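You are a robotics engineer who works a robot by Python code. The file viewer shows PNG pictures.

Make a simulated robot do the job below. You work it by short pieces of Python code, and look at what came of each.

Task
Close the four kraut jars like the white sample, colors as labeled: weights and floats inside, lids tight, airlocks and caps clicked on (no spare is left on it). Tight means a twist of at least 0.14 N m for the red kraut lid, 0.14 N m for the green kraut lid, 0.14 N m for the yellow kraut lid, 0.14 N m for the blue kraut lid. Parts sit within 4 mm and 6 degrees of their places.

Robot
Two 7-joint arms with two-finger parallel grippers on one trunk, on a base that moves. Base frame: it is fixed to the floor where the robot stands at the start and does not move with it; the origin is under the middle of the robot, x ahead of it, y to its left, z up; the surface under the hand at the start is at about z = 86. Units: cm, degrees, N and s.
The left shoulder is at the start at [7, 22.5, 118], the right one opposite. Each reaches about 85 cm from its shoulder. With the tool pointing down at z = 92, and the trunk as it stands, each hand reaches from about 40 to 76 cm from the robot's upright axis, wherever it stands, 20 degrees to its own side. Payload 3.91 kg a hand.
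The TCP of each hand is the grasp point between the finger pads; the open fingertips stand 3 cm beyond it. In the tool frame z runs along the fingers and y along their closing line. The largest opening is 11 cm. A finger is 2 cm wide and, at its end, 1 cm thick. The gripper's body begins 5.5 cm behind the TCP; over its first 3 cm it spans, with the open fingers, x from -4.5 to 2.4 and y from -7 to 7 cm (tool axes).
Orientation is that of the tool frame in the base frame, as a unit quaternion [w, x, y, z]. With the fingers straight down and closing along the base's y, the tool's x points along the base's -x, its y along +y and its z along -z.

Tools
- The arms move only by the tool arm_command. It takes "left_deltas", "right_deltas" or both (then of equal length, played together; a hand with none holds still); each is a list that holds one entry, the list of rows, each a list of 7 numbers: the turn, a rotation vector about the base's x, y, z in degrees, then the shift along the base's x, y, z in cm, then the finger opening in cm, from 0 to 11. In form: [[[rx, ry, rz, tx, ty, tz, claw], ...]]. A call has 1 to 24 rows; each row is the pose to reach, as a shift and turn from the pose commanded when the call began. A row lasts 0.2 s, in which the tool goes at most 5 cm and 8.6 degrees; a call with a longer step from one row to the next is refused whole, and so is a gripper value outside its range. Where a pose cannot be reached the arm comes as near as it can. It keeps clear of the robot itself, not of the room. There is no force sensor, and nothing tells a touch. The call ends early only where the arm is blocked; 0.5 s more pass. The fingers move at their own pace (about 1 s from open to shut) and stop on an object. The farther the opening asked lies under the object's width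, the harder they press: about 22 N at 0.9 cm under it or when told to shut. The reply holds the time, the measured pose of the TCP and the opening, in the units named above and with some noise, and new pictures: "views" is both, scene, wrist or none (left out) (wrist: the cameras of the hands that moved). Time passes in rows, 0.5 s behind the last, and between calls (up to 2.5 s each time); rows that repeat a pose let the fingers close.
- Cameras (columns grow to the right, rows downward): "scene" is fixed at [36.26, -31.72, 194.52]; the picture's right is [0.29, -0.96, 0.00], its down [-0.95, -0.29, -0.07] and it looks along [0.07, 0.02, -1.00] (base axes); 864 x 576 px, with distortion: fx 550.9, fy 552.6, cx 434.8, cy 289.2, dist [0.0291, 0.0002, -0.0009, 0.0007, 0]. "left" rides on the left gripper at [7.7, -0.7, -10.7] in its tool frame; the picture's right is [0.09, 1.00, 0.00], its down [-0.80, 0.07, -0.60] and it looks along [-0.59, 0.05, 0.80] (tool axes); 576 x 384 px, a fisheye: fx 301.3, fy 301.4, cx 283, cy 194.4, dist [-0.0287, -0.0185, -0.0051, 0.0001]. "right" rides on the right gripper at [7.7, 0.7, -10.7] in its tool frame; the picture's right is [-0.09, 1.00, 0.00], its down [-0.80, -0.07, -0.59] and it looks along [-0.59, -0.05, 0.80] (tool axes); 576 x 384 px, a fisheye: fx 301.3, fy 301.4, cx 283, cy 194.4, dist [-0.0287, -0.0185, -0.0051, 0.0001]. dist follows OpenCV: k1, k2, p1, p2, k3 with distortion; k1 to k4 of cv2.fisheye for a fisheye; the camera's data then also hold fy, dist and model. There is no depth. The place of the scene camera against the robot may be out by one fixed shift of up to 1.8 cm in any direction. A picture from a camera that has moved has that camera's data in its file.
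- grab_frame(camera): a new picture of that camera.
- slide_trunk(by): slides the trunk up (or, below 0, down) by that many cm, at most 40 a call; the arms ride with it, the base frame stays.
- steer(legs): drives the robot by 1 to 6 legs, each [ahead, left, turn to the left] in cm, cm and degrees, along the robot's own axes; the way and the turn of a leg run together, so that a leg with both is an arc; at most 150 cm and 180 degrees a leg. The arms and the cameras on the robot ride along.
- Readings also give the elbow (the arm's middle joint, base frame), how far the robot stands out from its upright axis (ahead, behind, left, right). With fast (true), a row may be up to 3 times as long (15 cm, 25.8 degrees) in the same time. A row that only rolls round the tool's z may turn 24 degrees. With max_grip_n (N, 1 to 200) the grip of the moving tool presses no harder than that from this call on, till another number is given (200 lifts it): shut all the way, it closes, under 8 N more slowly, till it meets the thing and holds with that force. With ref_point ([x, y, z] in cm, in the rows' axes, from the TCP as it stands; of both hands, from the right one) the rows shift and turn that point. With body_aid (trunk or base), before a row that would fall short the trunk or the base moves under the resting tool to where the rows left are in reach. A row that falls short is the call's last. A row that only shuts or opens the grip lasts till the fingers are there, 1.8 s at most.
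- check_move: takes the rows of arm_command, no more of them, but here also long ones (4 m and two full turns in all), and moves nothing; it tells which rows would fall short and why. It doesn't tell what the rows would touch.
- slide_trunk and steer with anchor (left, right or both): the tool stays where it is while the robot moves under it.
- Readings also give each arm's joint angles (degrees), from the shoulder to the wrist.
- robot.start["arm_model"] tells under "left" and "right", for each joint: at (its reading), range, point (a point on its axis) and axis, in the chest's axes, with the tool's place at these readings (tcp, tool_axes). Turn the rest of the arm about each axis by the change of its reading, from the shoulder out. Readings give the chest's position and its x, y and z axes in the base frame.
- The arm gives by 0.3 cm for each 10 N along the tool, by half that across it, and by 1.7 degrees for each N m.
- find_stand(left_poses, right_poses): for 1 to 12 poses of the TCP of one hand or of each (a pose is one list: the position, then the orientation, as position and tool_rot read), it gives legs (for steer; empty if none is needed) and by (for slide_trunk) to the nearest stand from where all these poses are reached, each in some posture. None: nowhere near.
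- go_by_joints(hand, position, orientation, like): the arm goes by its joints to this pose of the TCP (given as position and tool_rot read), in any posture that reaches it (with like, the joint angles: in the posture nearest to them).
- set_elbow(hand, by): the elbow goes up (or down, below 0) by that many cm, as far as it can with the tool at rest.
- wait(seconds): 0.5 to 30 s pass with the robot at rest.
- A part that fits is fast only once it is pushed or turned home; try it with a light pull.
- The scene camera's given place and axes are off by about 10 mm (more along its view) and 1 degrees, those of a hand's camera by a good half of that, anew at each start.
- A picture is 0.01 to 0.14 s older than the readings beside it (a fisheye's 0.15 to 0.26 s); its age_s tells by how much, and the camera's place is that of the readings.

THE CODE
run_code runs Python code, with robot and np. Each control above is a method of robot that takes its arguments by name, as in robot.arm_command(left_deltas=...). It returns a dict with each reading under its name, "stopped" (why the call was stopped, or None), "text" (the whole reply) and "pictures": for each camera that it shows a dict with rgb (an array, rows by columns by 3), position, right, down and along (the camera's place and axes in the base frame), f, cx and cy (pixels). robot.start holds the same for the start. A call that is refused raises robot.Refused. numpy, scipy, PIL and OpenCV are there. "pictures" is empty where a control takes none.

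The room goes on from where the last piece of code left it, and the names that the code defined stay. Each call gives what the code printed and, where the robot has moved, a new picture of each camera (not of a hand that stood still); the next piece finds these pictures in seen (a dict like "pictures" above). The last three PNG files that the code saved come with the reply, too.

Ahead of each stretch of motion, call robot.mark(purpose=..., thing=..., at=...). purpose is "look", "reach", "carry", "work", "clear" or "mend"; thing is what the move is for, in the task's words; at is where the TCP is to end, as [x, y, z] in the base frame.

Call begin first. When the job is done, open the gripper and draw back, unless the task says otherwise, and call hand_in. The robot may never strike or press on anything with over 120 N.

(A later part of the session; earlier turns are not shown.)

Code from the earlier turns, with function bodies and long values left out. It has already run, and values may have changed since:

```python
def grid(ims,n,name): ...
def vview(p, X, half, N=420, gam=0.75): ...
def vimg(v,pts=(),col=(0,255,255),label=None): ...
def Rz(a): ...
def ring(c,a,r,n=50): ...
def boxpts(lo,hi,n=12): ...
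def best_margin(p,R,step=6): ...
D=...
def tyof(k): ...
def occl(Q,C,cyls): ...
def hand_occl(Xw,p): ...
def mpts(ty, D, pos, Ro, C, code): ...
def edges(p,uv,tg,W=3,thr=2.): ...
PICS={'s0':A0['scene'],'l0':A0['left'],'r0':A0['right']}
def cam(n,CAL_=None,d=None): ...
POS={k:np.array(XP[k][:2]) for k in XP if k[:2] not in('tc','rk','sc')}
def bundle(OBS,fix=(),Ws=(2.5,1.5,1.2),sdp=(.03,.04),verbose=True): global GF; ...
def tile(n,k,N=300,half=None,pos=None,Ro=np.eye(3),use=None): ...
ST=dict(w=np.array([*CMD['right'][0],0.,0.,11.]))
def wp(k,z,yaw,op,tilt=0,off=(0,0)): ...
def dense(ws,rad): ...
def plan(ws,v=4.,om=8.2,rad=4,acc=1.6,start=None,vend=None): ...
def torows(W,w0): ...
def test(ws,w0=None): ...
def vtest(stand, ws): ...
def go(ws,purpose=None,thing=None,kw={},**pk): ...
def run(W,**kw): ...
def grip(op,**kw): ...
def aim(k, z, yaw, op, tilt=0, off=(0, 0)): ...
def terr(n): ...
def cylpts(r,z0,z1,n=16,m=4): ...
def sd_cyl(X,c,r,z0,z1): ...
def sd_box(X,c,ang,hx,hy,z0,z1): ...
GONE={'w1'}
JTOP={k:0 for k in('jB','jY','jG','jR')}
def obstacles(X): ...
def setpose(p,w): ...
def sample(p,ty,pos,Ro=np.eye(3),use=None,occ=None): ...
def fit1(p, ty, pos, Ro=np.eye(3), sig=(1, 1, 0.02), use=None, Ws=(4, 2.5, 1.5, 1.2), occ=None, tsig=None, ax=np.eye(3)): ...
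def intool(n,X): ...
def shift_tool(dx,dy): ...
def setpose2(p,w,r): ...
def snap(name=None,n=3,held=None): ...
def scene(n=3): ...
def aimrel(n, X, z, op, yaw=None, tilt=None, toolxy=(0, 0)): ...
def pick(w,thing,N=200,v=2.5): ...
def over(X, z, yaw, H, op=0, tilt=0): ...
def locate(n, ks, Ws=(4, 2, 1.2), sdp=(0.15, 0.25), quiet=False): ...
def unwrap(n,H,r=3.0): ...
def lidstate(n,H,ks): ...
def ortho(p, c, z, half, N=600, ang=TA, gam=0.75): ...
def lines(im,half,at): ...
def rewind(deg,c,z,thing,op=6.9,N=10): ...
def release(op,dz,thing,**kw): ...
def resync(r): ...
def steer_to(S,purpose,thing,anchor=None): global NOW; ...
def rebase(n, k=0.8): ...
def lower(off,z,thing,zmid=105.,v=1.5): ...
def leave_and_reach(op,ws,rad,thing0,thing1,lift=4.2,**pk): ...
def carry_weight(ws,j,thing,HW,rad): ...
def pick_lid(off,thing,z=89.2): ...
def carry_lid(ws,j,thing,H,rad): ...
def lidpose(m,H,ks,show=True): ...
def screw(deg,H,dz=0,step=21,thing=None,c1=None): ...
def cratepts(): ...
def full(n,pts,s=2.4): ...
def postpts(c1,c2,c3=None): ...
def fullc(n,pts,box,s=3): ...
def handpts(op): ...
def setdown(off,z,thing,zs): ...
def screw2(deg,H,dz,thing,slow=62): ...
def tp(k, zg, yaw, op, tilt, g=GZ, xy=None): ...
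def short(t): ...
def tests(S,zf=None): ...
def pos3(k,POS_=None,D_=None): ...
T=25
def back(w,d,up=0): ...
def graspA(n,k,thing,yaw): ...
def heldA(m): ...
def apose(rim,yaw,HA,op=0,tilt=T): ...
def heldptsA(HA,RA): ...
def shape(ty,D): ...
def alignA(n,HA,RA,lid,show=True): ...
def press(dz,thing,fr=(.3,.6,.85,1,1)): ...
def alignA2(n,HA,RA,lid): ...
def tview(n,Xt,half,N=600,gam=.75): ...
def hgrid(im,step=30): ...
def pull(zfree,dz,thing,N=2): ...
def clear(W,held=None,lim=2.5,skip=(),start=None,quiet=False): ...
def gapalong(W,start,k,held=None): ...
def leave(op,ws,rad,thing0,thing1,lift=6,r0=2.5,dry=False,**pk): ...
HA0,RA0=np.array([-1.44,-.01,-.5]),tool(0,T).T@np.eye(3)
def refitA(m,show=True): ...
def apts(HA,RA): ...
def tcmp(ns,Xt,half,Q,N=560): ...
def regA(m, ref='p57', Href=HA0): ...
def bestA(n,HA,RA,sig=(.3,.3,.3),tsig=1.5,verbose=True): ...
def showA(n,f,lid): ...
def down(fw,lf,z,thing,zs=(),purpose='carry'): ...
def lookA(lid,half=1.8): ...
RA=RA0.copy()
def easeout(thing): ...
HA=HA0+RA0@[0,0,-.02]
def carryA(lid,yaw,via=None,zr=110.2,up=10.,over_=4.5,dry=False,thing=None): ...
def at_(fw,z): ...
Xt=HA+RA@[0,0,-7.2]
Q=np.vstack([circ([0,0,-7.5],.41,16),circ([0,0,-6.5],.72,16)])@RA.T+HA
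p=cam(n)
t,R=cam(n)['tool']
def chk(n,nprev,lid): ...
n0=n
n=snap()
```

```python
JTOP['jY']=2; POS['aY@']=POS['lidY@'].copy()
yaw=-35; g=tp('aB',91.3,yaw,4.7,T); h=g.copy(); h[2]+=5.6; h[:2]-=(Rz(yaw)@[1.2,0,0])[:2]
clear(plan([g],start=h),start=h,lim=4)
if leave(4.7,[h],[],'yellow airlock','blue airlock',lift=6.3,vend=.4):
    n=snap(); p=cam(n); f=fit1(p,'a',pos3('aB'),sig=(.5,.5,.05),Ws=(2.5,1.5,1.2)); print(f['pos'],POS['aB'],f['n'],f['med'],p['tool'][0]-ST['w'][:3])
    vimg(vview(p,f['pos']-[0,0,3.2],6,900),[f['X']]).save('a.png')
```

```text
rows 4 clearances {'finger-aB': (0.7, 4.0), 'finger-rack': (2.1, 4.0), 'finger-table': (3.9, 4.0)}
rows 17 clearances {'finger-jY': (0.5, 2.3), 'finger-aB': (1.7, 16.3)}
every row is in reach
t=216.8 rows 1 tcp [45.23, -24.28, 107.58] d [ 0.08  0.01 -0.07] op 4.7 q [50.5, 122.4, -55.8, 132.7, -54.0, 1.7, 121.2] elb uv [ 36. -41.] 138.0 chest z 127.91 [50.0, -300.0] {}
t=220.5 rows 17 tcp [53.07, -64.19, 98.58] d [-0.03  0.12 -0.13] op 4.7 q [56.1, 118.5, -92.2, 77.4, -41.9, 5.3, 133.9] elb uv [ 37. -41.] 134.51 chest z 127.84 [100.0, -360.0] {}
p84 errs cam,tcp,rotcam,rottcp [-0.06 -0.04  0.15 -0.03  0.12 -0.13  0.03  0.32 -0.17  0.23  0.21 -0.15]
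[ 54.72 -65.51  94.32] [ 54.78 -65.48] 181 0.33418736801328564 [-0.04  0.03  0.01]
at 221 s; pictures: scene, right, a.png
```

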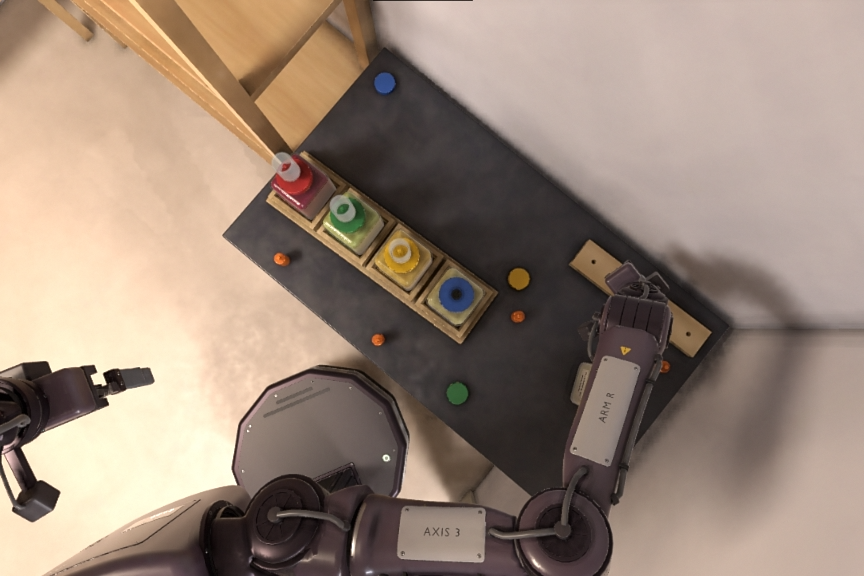

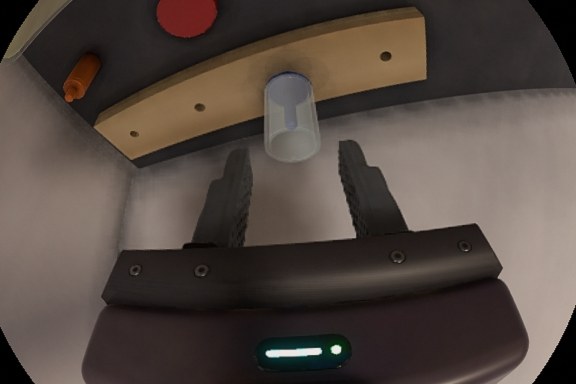

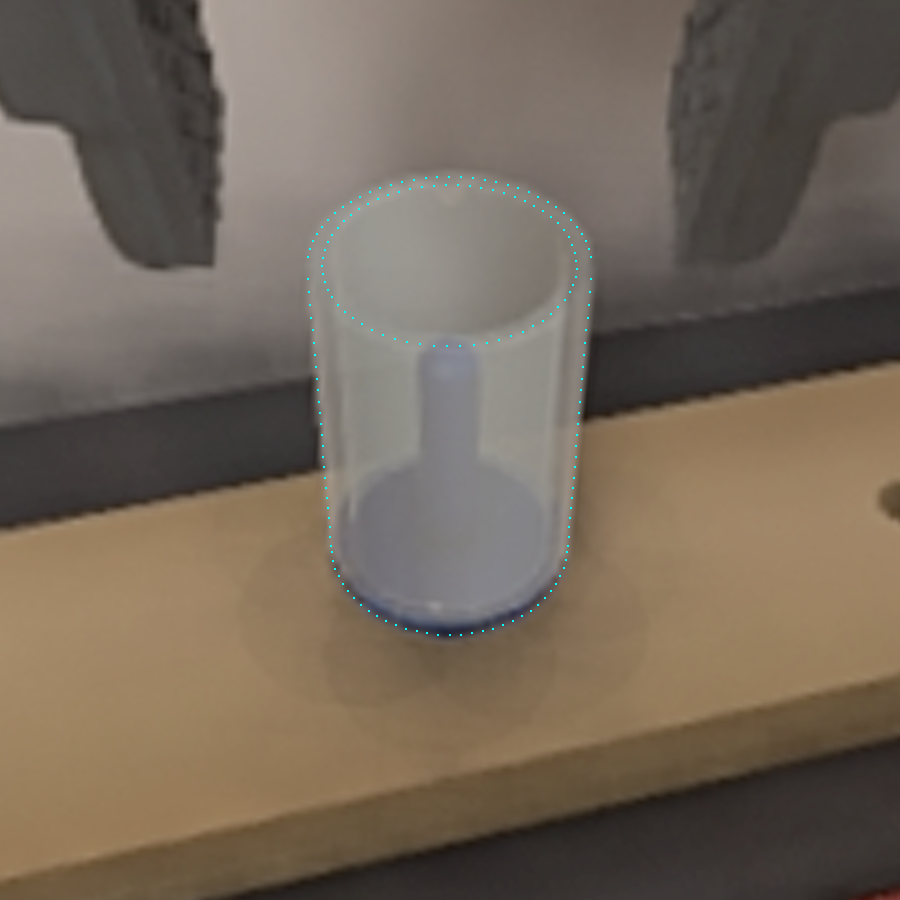

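```python
m=graspA(n,'aB','blue airlock',yaw); GONE.add('aB'); o=regA(m); HA=HA0.copy(); RA=RA0.copy()
n=easeout('blue airlock')
```

```text
fit [ 54.72 -65.51  94.32] [ 54.78 -65.48] err [-0.04  0.03  0.01]
t=223.0 rows 6 tcp [54.11, -65.12, 93.07] d [ 0.05 -0.07 -0.04] op 3.24 q [57.9, 110.8, -102.4, 70.0, -33.7, 6.8, 136.0] elb uv [ 40. -39.] 131.77 chest z 127.84 [120.0, -360.0] {}
p85 errs cam,tcp,rotcam,rottcp [-0.12  0.02  0.04  0.05 -0.07 -0.04  0.22  0.45 -0.07  0.14  0.38 -0.04]
rim in tool [-1.33  0.09 -0.67] axis in tool [-0.44  0.02 -0.9 ] tilt [-0.04  1.94] [0.06 0.05 0.05 0.38 0.39] 91 0.2875625411974254
shift right, down (cm) top / bottom [[0.0, -0.1, 0.89], [0.0, -0.08, 0.93]] tcp z [(np.float64(93.15), 93.04), (np.float64(93.11), 93.07)]
t=224.5 rows 5 tcp [54.23, -65.02, 95.32] d [ 0.17  0.03 -0.19] op 3.24 q [57.0, 113.1, -97.6, 71.4, -37.5, 6.8, 134.3] elb uv [ 39. -40.] 132.76 chest z 127.84 [110.0, -360.0] {}
p86 errs cam,tcp,rotcam,rottcp [ 0.04  0.02  0.03  0.17  0.03 -0.19  0.23  0.61  0.04  0.28  0.45 -0.02]
shift right, down (cm) top / bottom [[0.0, -0.1, 0.88], [-0.02, -0.08, 0.77]] tcp z [(np.float64(93.15), 93.04), (np.float64(95.44), 95.32)]
at 224 s; pictures: scene, right, a.png
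```

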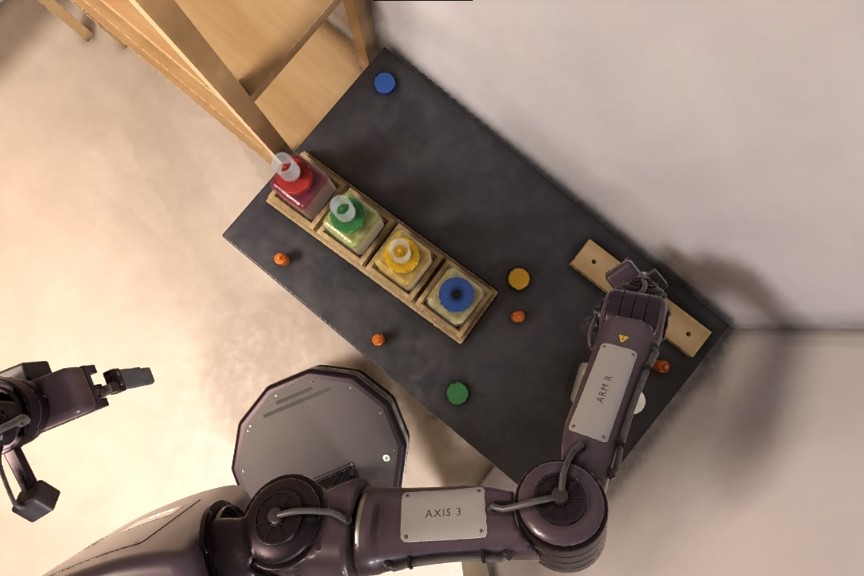

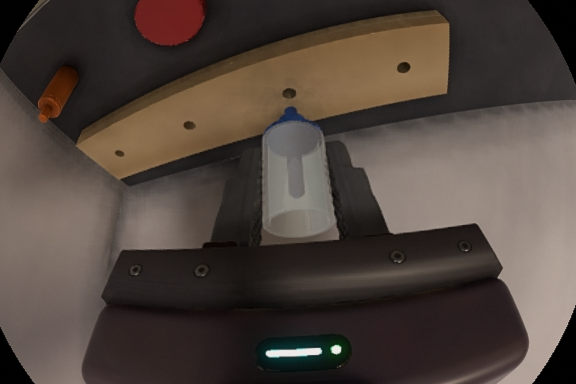

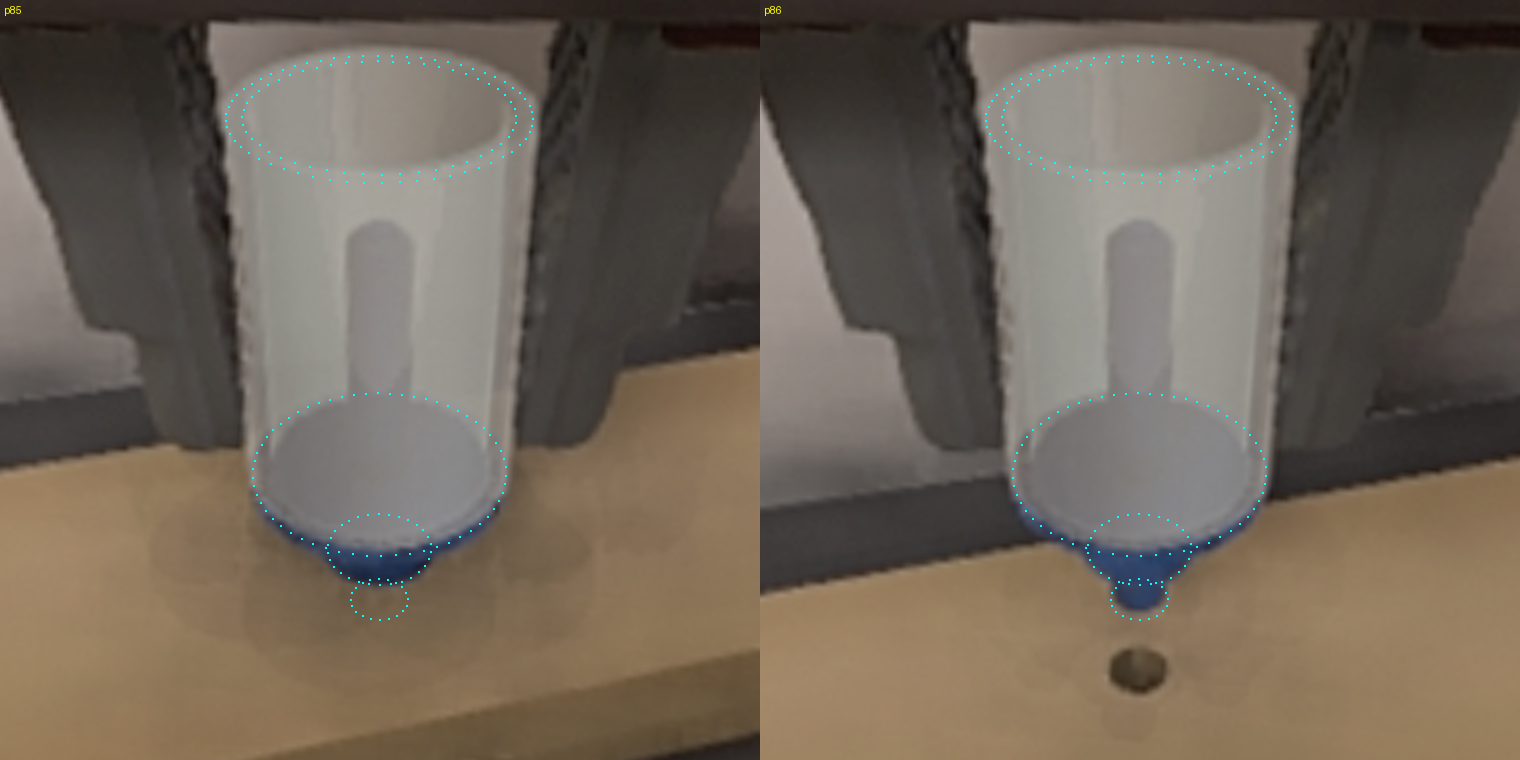

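```python
HA=HA0+RA0@[.11,0,.03]
def carryA(lid,yaw,via=None,zr=109.6,up=10.,over_=5,dry=False,thing=None):
    w=ST['w'].copy(); a=w.copy(); a[2]+=up
    e=apose([*(POS[lid]+(Rz(yaw)@[.05,0,0])[:2]),zr],yaw,HA); b=e.copy(); b[2]+=over_
    ws=[a]+([] if via is None else via)+[b,e]; rad=[5]+[6]*(0 if via is None else len(via))+[3.6]
    W=plan(ws,rad=rad,vend=.2); c=clear(W[1:],heldptsA(HA,RA),start=np.r_[W[0][:5],3.3],lim=3.5); t_=test(ws); print(t_,len(W))
    own=lid.replace('lid','j')[:2]; print(gapalong(W,w,own,heldptsA(HA,RA)))
    if dry or not t_.startswith('every') or any(v[0]<1.5 for k,v in c.items() if k[1] not in(own,'rack','table')): return None
    robot.mark(purpose='carry',thing=thing,at=[round(float(x),1) for x in e[:3]]); return run(W)
if carryA('lidB@',10,up=12,thing='blue airlock'):
    n,d=lookA('lidB@'); o=regA(n)
    p=cam(n); t,R=p['tool']; PICS[n]['occ']=[(t+R@HA,R@RA,[(1.75,-5.4,0),(.8,-6.5,-5.4),(.48,-7.8,-6.5)])]; locate(n,['lidY@','lidG@','capY','f1']); t,R=cam(n)['tool']; print('tip',t+R@(HA+RA@[0,0,-7.5]),POS['lidB@']); PICS[n]['d']=np.zeros(6)
```

```text
rows 19 clearances {'held-table': (3.3, 0.0), 'held-rack': (1.5, 0.0), 'held-jB': (-0.2, 19.0)}
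every row is in reach 20
[26.0, 26.0, 26.0, 26.0, 25.4, 22.8, 19.4, 16.2, 13.1, 10.4, 8.4, 6.9, 5.4, 4.9, 4.4, 3.6, 2.4, 1.3, 0.6, 0.1, -0.2]
t=228.8 rows 20 tcp [41.42, -34.77, 108.43] d [ 0.14  0.02 -0.08] op 3.24 q [68.8, 139.1, -70.5, 137.4, -60.8, 0.8, 125.1] elb uv [ 27. -47.] 136.02 chest z 127.82 [50.0, -300.0] {}
p87 errs cam,tcp,rotcam,rottcp [ 0.05  0.03  0.04  0.14  0.02 -0.08  0.2   0.51 -0.33  0.09  0.31 -0.45]
p87 hole-tip fwd,left,up [-0.11 -0.05 -0.58] lid [ 42.41 -34.63  99.32]
shift right, down (cm) top / bottom [[0.0, -0.1, 0.77], [-0.02, -0.08, 0.74]] tcp z [(np.float64(93.15), 93.04), (np.float64(108.49), 108.43)]
p87 seen pose - cmd [-0.01  0.03  0.16  0.07  0.37 -0.38] sd [0.05 0.05 0.03 0.11 0.09 0.04]
tip [ 42.42 -34.56 102.25] [ 42.42 -34.6 ]
at 229 s; pictures: scene, right, a.png
```

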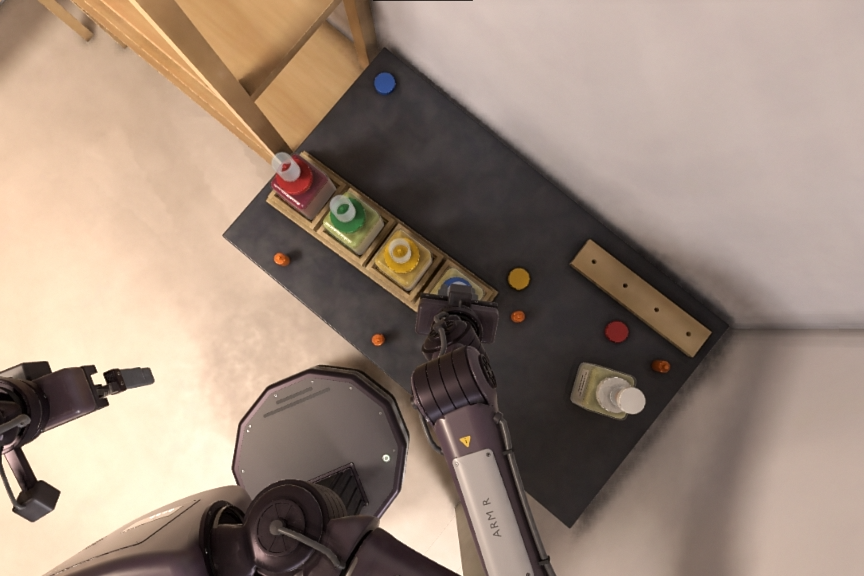

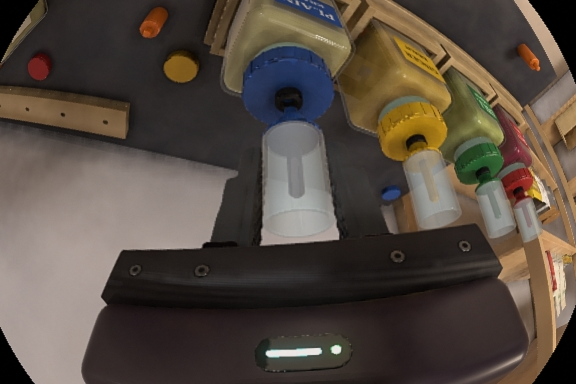

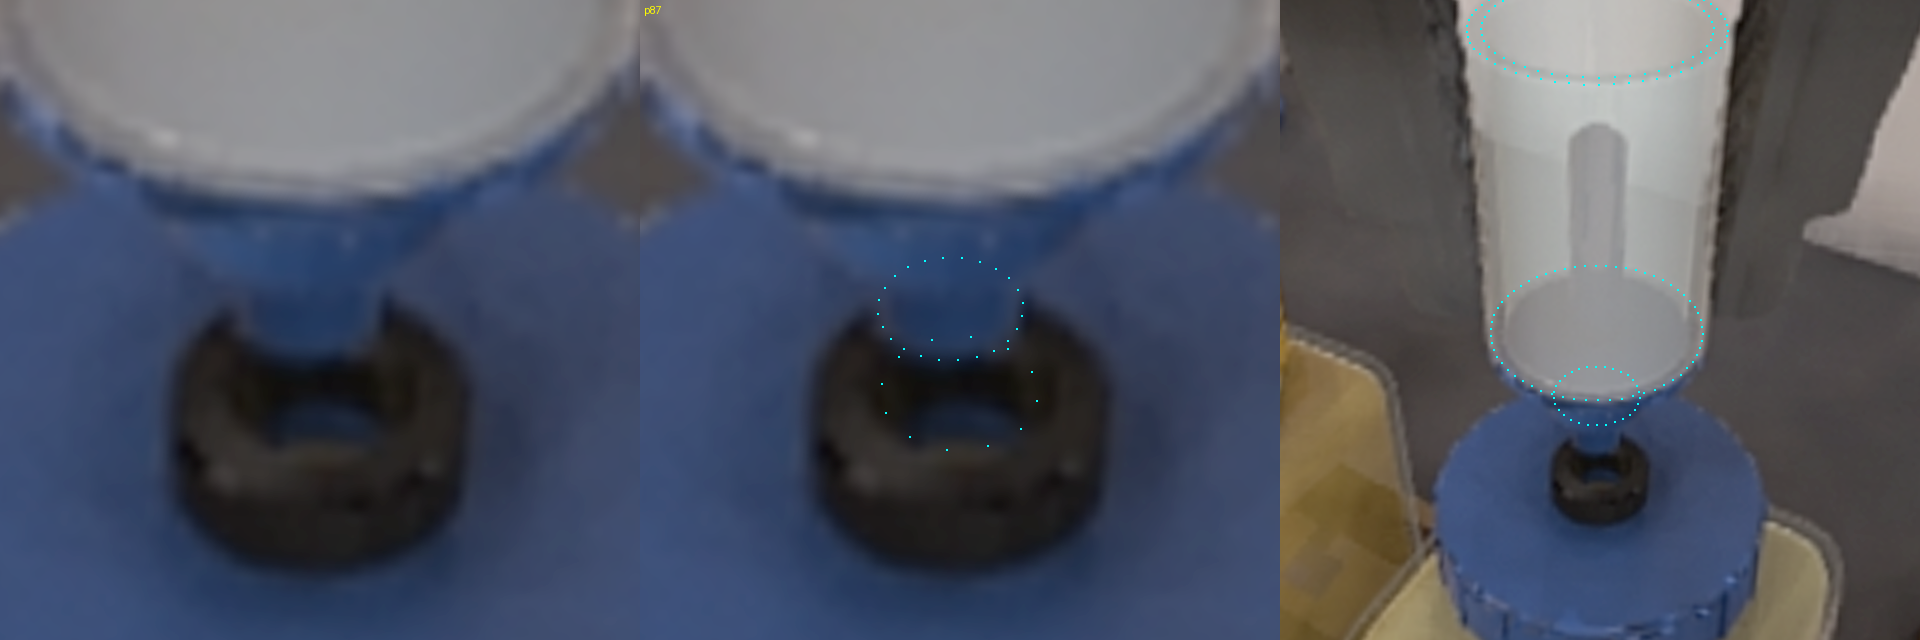

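```python
z0=ST['w'][2]; down(.02,-.05,z0-1.15,'blue airlock',zs=[z0-.25,z0-.55,z0-.9]); n,d=lookA('lidB@')
```

```text
t=229.8 rows 4 tcp [41.47, -34.76, 107.53] d [0.16 0.08 0.17] op 3.24 q [68.8, 139.0, -72.9, 137.3, -59.0, -1.0, 124.3] elb uv [ 27. -46.] 135.82 chest z 127.82 [50.0, -300.0] {}
p88 errs cam,tcp,rotcam,rottcp [ 0.13  0.02  0.44  0.16  0.08  0.17  0.05  0.05 -0.39  0.11  0.09 -0.46]
p88 hole-tip fwd,left,up [-0.22  0.01  0.39] lid [ 42.39 -34.62  99.4 ]
at 230 s; pictures: scene, right, a.png
```

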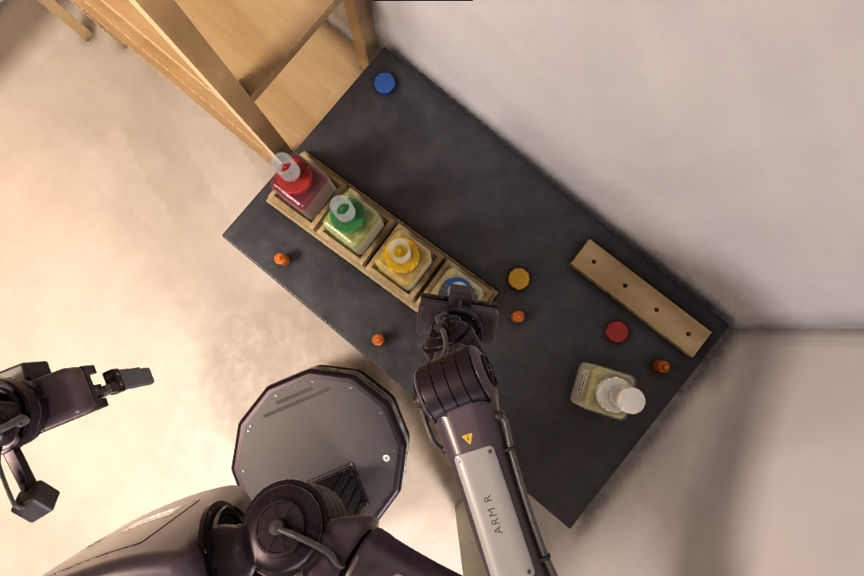

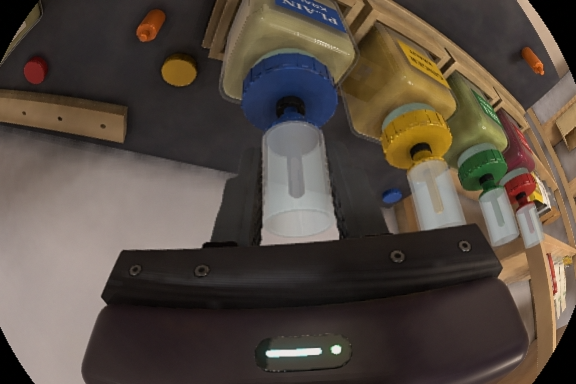

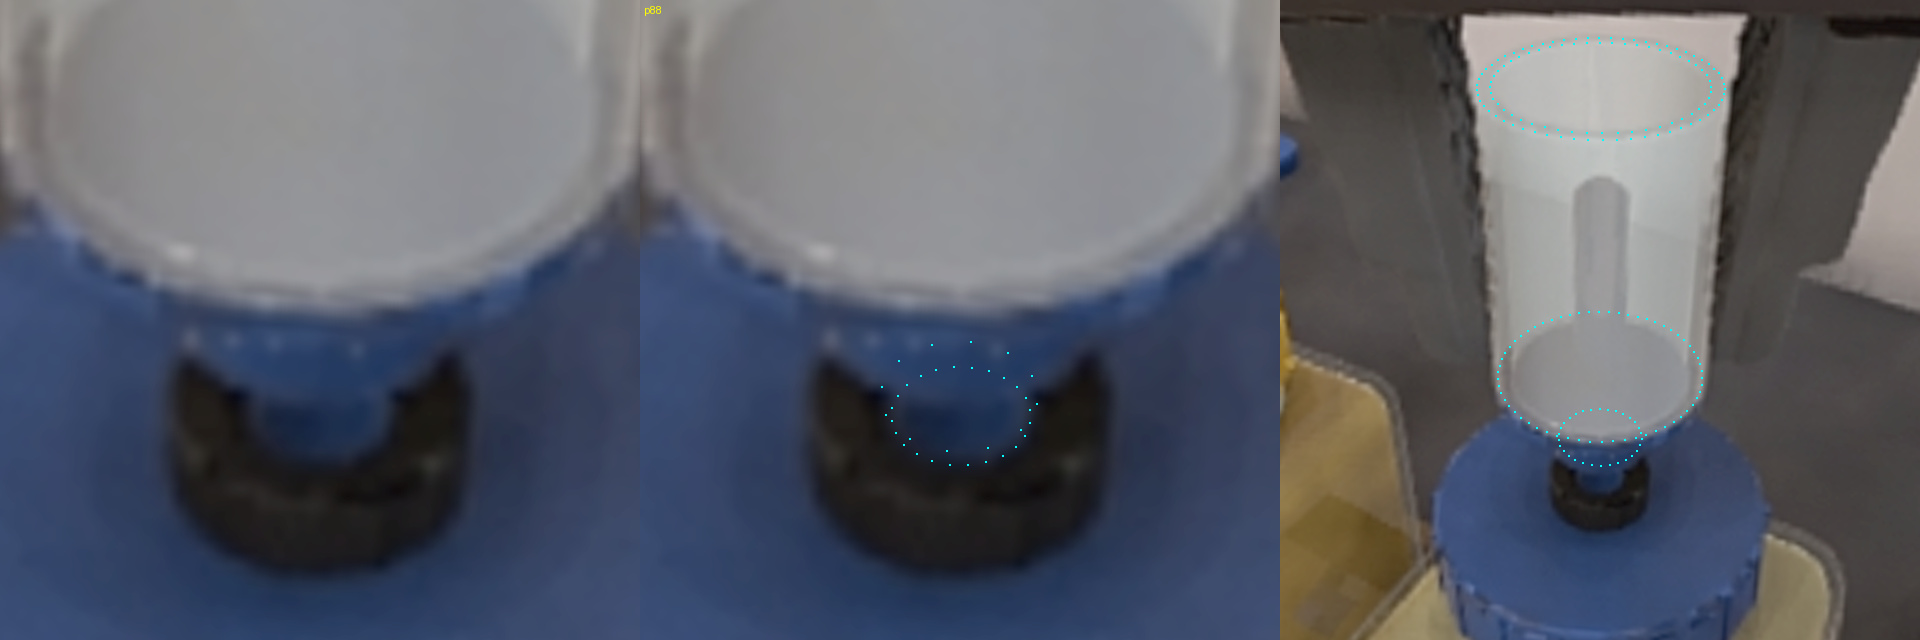

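```python
down(0,0,106.85,'blue airlock',zs=[107.15,106.95,106.85],purpose='work'); n,d=lookA('lidB@')
```

```text
t=231.0 rows 4 tcp [41.32, -34.7, 106.86] d [0.01 0.14 0.01] op 3.24 q [68.8, 138.8, -74.6, 137.2, -57.7, -2.2, 123.2] elb uv [ 27. -46.] 135.85 chest z 127.79 [50.0, -300.0] {}
p89 errs cam,tcp,rotcam,rottcp [ 0.16  0.12  0.13  0.01  0.14  0.01  0.15 -0.01  0.02  0.1   0.09  0.13]
p89 hole-tip fwd,left,up [-0.27 -0.    1.1 ] lid [ 42.3  -34.57  99.42]
at 231 s; pictures: scene, right, a.png
```

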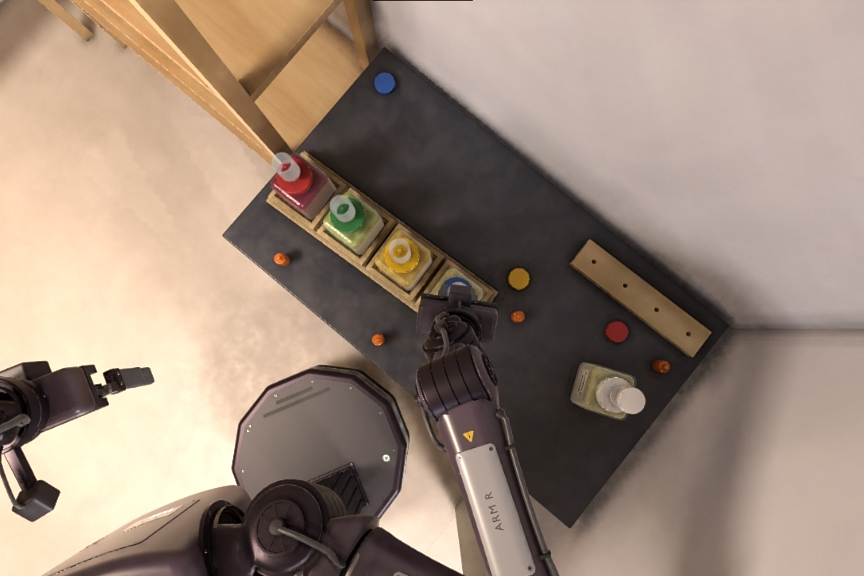

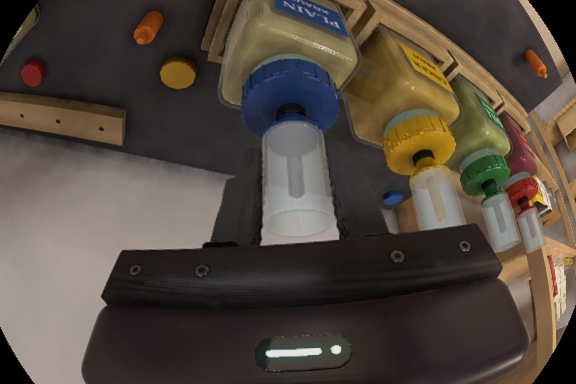

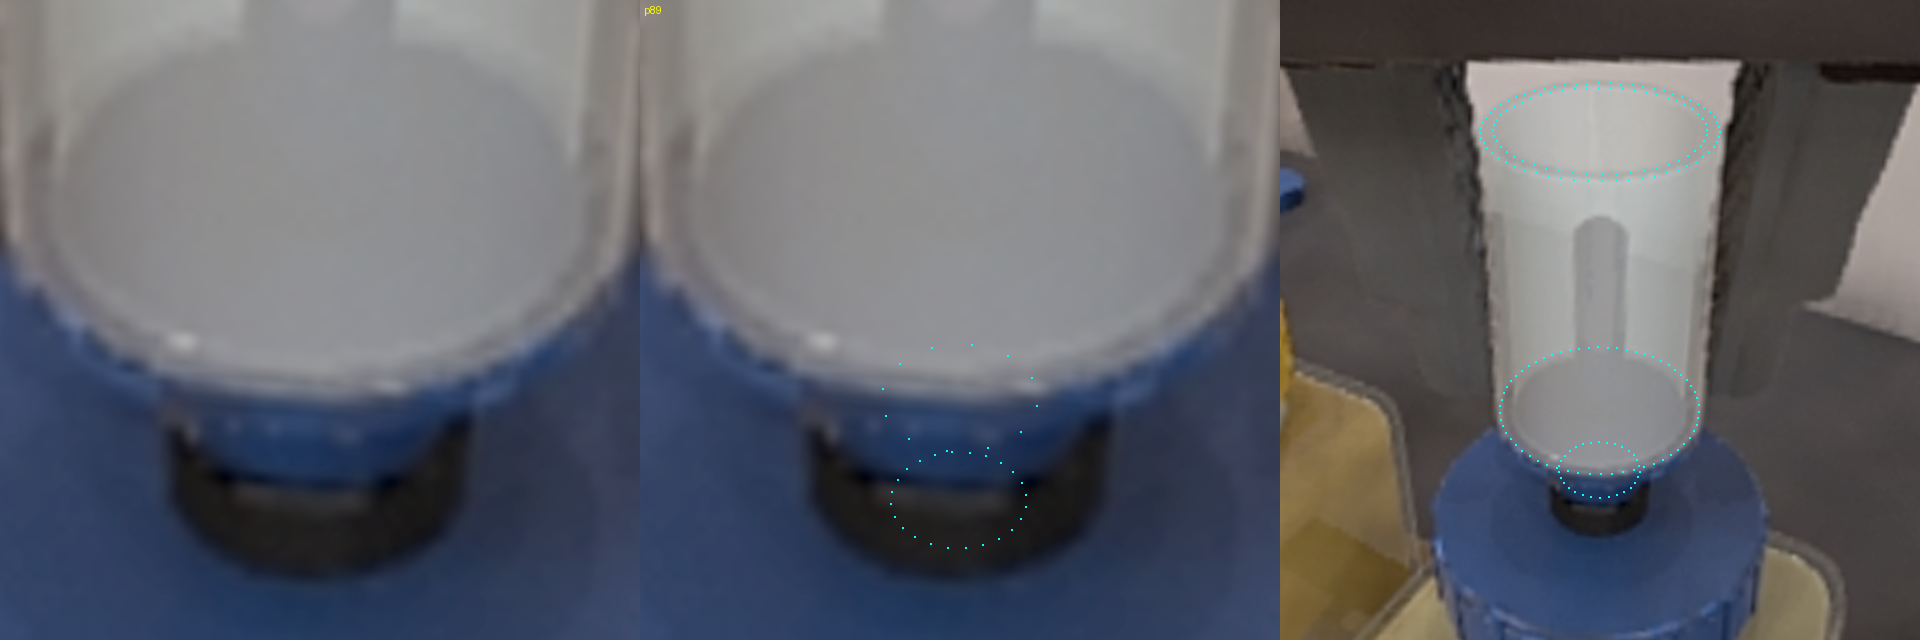

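```python
down(0,0,106.1,'blue airlock',zs=[106.55,106.25,106.1],purpose='work'); n0=snap()
pull(106.95,.7,'blue airlock',2); n=snap(); chk(n,n0,'lidB@'); o=regA(n)
```

```text
t=231.8 rows 4 tcp [41.63, -34.72, 106.82] d [0.32 0.12 0.72] op 3.24 q [68.6, 138.5, -75.0, 136.8, -57.3, -2.4, 123.0] elb uv [ 27. -46.] 135.93 chest z 127.77 [50.0, -300.0] {}
p90 errs cam,tcp,rotcam,rottcp [ 0.17  0.15  0.74  0.32  0.12  0.72 -0.06  0.01  0.12  0.01 -0.17  0.11]
t=232.5 rows 2 tcp [41.64, -34.72, 106.83] d [ 0.33  0.12 -0.12] op 3.24 q [68.6, 138.6, -74.5, 137.1, -57.6, -2.1, 123.3] elb uv [ 27. -46.] 135.67 chest z 127.71 [50.0, -300.0] {}
t=233.4 rows 3 tcp [41.2, -34.73, 107.62] d [-0.11  0.11 -0.03] op 3.26 q [68.6, 139.2, -73.1, 137.4, -58.6, -0.8, 123.6] elb uv [ 27. -46.] 135.93 chest z 127.82 [50.0, -300.0] {}
p91 errs cam,tcp,rotcam,rottcp [ 0.01  0.01 -0.11 -0.11  0.11 -0.03 -0.    0.42  0.17  0.18  0.43  0.16]
shift right, down (cm) top / bottom [[0.0, 0.22, 0.67], [-0.04, 0.06, 0.77]] tcp z [(np.float64(93.15), 93.04), (np.float64(107.6), 107.62)]
at 233 s; pictures: scene, right, a.png
```

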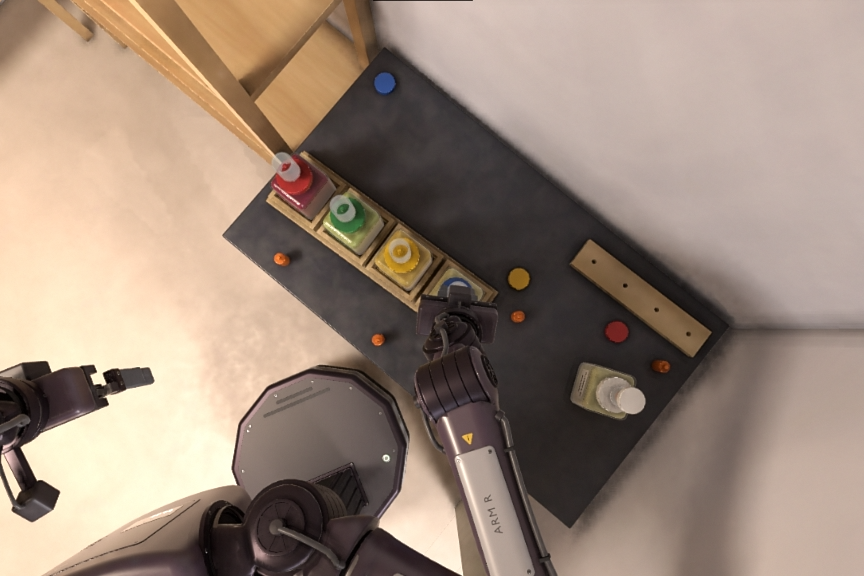

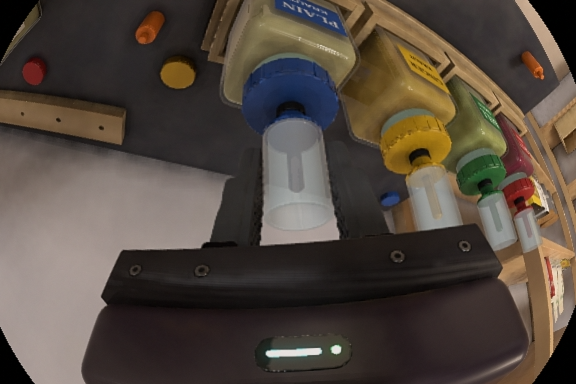

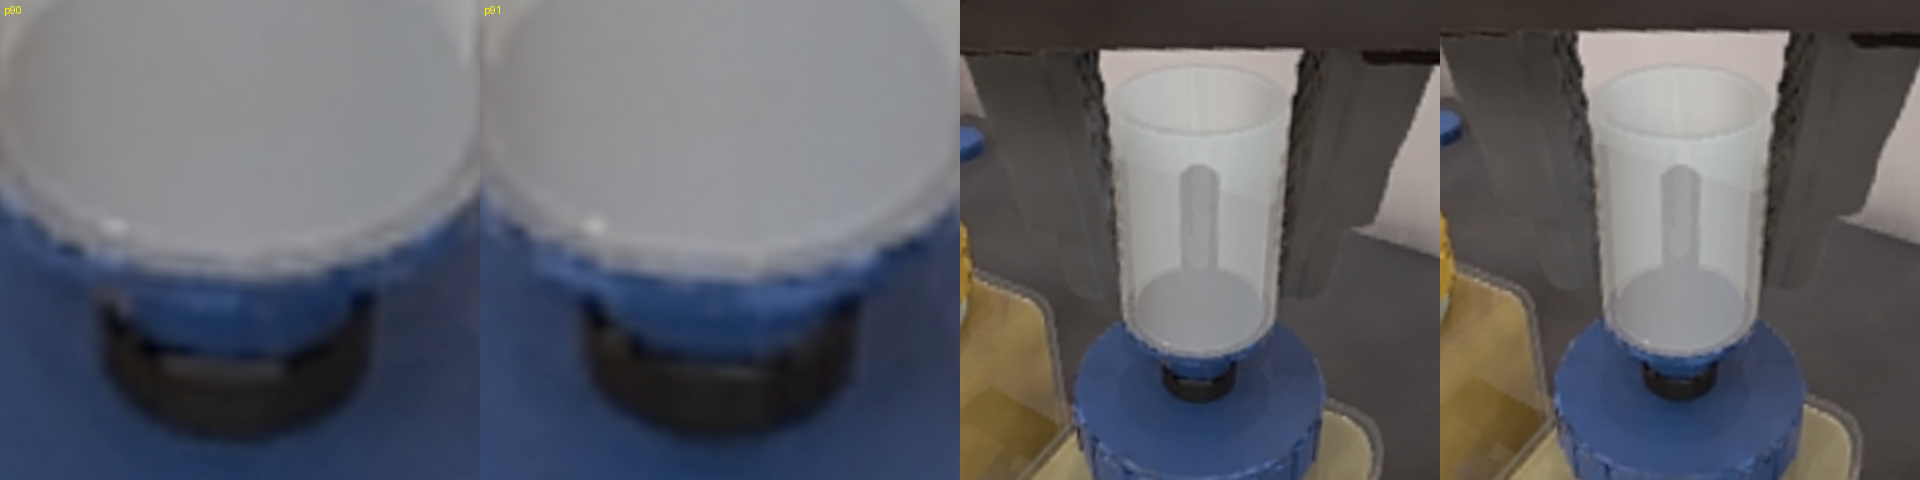

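```python
JTOP['jB']=2; POS['aB@']=POS['lidB@'].copy()
ZF=90.15; GF=2.65
def gF(k,yaw,tilt=0,xy=None,op=2.4): return tp(k,ZF,yaw,op,tilt,g=GF,xy=xy)
def heldptsF(HF,RF): return np.vstack([cylpts(1.05,0,3.35),cylpts(.32,3.35,4.43)])@RF.T+HF
for k,j,yp,yj,tl in(('f1','jB',20,20,0),('f1','jB',10,10,0),('f1','jB',0,10,0),('f2','jY',-40,30,10),('f2','jY',-30,30,0),('f2','jY',-22,30,0),('f2','jY',-110,30,0),('f3','jG',50,50,0),('f4','jR',70,70,0),('f4','jR',60,60,0)):
    g=gF(k,yp,tl); h=g.copy(); h[2]+=3.2; hh=g.copy(); hh[2]=116
    e=np.array([*POS[j],111.1,yj,tl,.6]); eh=e.copy(); eh[2]=116
    print(k,yp,tl); clear(plan([h,g],start=hh),start=hh,lim=4,skip=(k,'table')); print('   ',test([hh,h,g,hh,eh,e])[:200])
```

```text
f1 20 0
rows 9 clearances {'body-jB': (1.9, 8.7), 'finger-crate': (3.3, 9.0)}
    every row is in reach
f1 10 0
rows 9 clearances {'finger-crate': (3.2, 9.0), 'body-jB': (1.7, 9.0)}
    every row is in reach
f1 0 0
rows 9 clearances {'finger-crate': (3.2, 9.0), 'body-jB': (1.9, 9.0)}
    every row is in reach
f2 -40 10
rows 9 clearances {'body-wallR': (1.5, 9.0), 'wrist-wallR': (3.2, 0.0), 'camera-sample': (-0.6, 7.3), 'wrist-sample': (3.1, 9.0), 'body-sample': (3.2, 9.0), 'finger-rack': (3.2, 9.0)}
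    every row is in reach
f2 -30 0
rows 9 clearances {'body-wallR': (1.2, 0.0), 'wrist-wallR': (2.4, 0.0), 'camera-sample': (1.8, 9.0), 'finger-rack': (3.4, 9.0), 'body-sample': (4.0, 9.0)}
    every row is in reach
f2 -22 0
rows 9 clearances {'body-wallR': (1.5, 9.0), 'wrist-wallR': (2.4, 0.0), 'camera-sample': (3.1, 7.7), 'body-sample': (3.3, 9.0), 'finger-rack': (3.6, 9.0)}
    every row is in reach
f2 -110 0
rows 9 clearances {'body-wallR': (2.6, 0.0), 'wrist-wallR': (2.4, 0.0), 'body-sample': (1.9, 9.0), 'finger-rack': (2.7, 9.0)}
    right hand would fall short: row 2, 3, 4 (row 2: joint 3, 7 at its end (1 is at the shoulder); short by 3.1 cm and 0.0 degrees; another posture of the arm reaches the last pose; with body_aid the robo
f3 50 0
rows 9 clearances {}
    right hand would fall short: row 1, 2, 3, 4 (row 1: joint 4, 5 at its end (1 is at the shoulder); short by 6.0 cm and 16.0 degrees; another posture of the arm reaches the last pose; with body_aid the 
f4 70 0
rows 9 clearances {'body-jR': (3.5, 9.0), 'body-jG': (3.9, 8.7)}
    every row is in reach
f4 60 0
rows 9 clearances {'body-jR': (3.2, 9.0)}
    every row is in reach
at 233 s; pictures: scene
```

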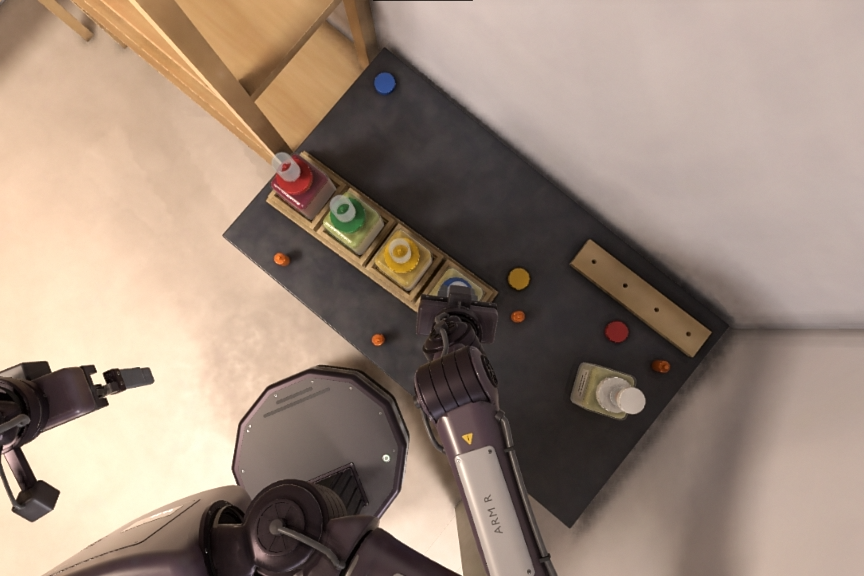

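```python
yaw=20; g=gF('f1',yaw); h=g.copy(); h[2]+=2.6; hh=g.copy(); hh[2]=113; hh[1]-=.8; hh[4]=8; hh[5]=3.4
def lookF(k):
    n=snap(); p=cam(n); f=fit1(p,'f',pos3(k),sig=(.5,.5,.03),Ws=(4,2,1.2)); e=p['tool'][0]-ST['w'][:3]; print('fit',f['pos'],POS[k],f['n'],round(f['med'],2),'err',e,'in tool',intool(n,f['pos']))
    vimg(vview(p,f['pos']+[0,0,3.5],5,800),[f['X']]).save('a.png'); return n,f,e
if leave(4.7,[hh,h],[4.5],'blue airlock','float',lift=6.3,vend=.35): n,f,e=lookF('f1')
```

```text
rows 14 clearances {'finger-jB': (0.5, 2.3), 'finger-f1': (2.0, 14.0)}
every row is in reach
t=234.2 rows 1 tcp [41.4, -34.83, 107.77] d [0.09 0.01 0.12] op 4.7 q [68.6, 139.2, -72.7, 137.4, -59.0, -0.6, 124.2] elb uv [ 27. -46.] 135.93 chest z 127.83 [50.0, -300.0] {}
t=237.5 rows 14 tcp [42.99, -47.34, 95.34] d [ 0.11  0.13 -0.06] op 2.45 q [52.3, 120.2, -85.6, 101.6, -58.2, 12.0, 95.3] elb uv [ 37. -41.] 135.7 chest z 127.86 [80.0, -320.0] {}
p92 errs cam,tcp,rotcam,rottcp [-0.07 -0.   -0.04  0.11  0.13 -0.06 -0.03  0.35  0.01 -0.06  0.34  0.04]
fit [ 42.91 -47.48  86.06] [ 42.88 -47.47] 79 0.16 err [ 0.01  0.05 -0.04] in tool [-0.03 -0.08  9.31]
at 237 s; pictures: scene, right, a.png
```

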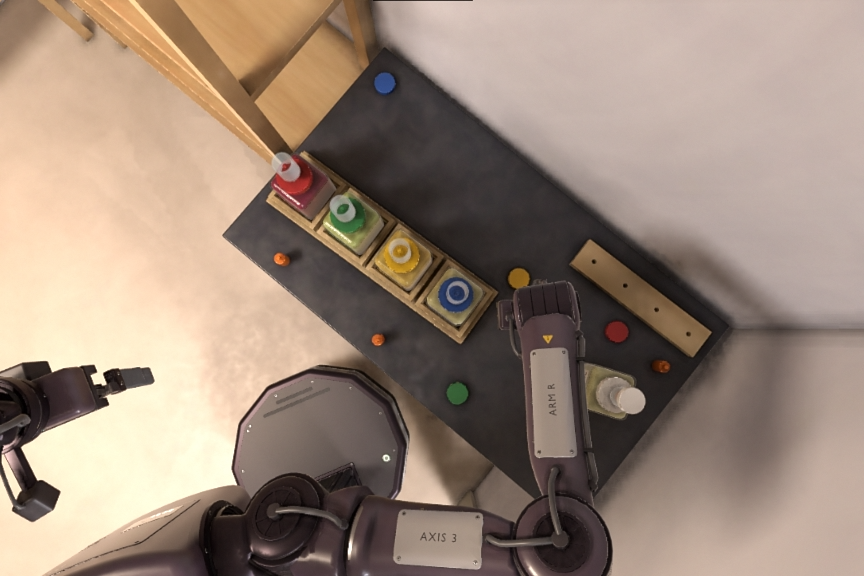

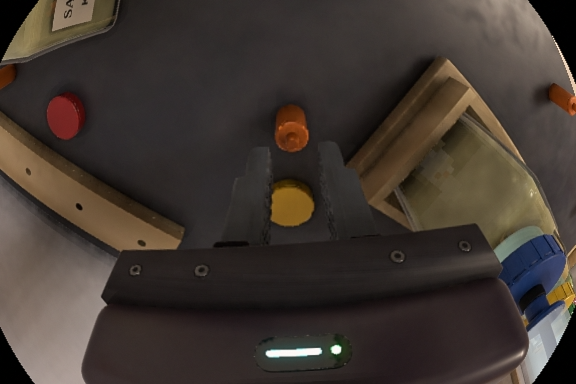

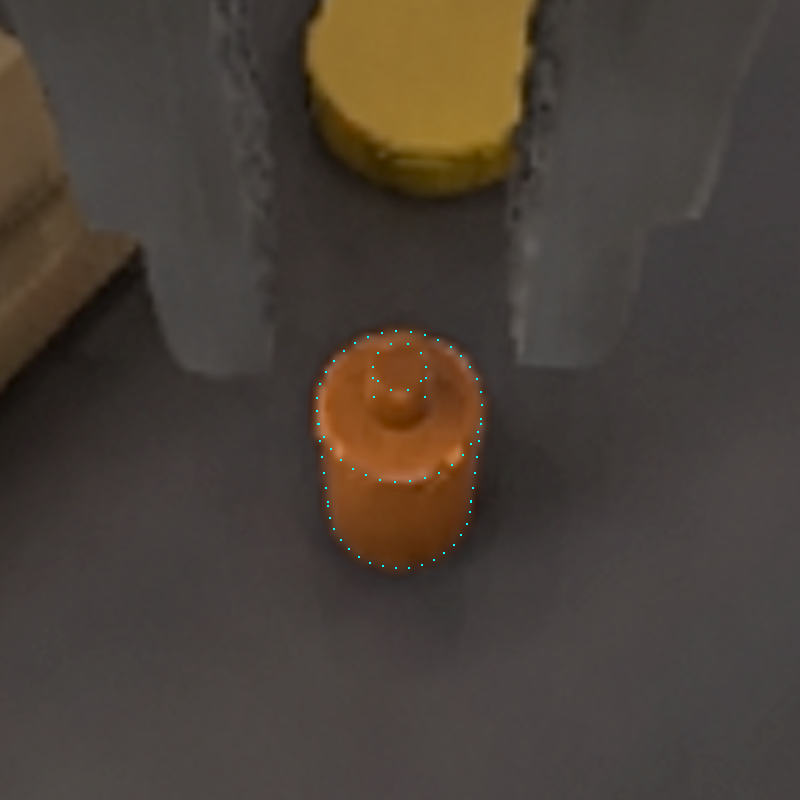

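```python
def graspF(k,f,e,yaw,tilt=0,N=10):
    g=gF(k,yaw,tilt,xy=f['pos'][:2]); g[:3]-=e*[.8,.8,1]; r=pick(g,'float',N); GONE.add(k)
    m=snap(); p=cam(m); t,R=p['tool']; ff=fit1(p,'f',f['pos'],sig=(.3,.3,.1),Ws=(3,2,1.2),tsig=2)
    HF=intool(m,ff['pos']); RF=R.T@ff['R']; print('bottom in tool',HF,'tilt',ff['x'][3:],ff['sd'],ff['n'],round(ff['med'],2))
    vimg(vview(p,ff['pos']+[0,0,3],4,800),[ff['X']]).save('a.png'); return m,HF,RF
m,HF,RF=graspF('f1',f,e,yaw)
```

```text
t=240.2 rows 5 tcp [42.94, -47.48, 92.63] d [ 0.04  0.04 -0.21] op 0.69 q [52.7, 117.5, -89.2, 99.7, -55.2, 11.0, 95.5] elb uv [ 38. -40.] 134.67 chest z 127.57 [80.0, -320.0] {}
p93 errs cam,tcp,rotcam,rottcp [ 0.09  0.13  0.04  0.04  0.04 -0.21  0.03  0.6   0.05 -0.1   0.56  0.15]
bottom in tool [0.02 0.01 6.67] tilt [0.65 0.18] [0.03 0.01 0.07 0.46 0.38] 43 0.16
at 240 s; pictures: scene, right, a.png
```

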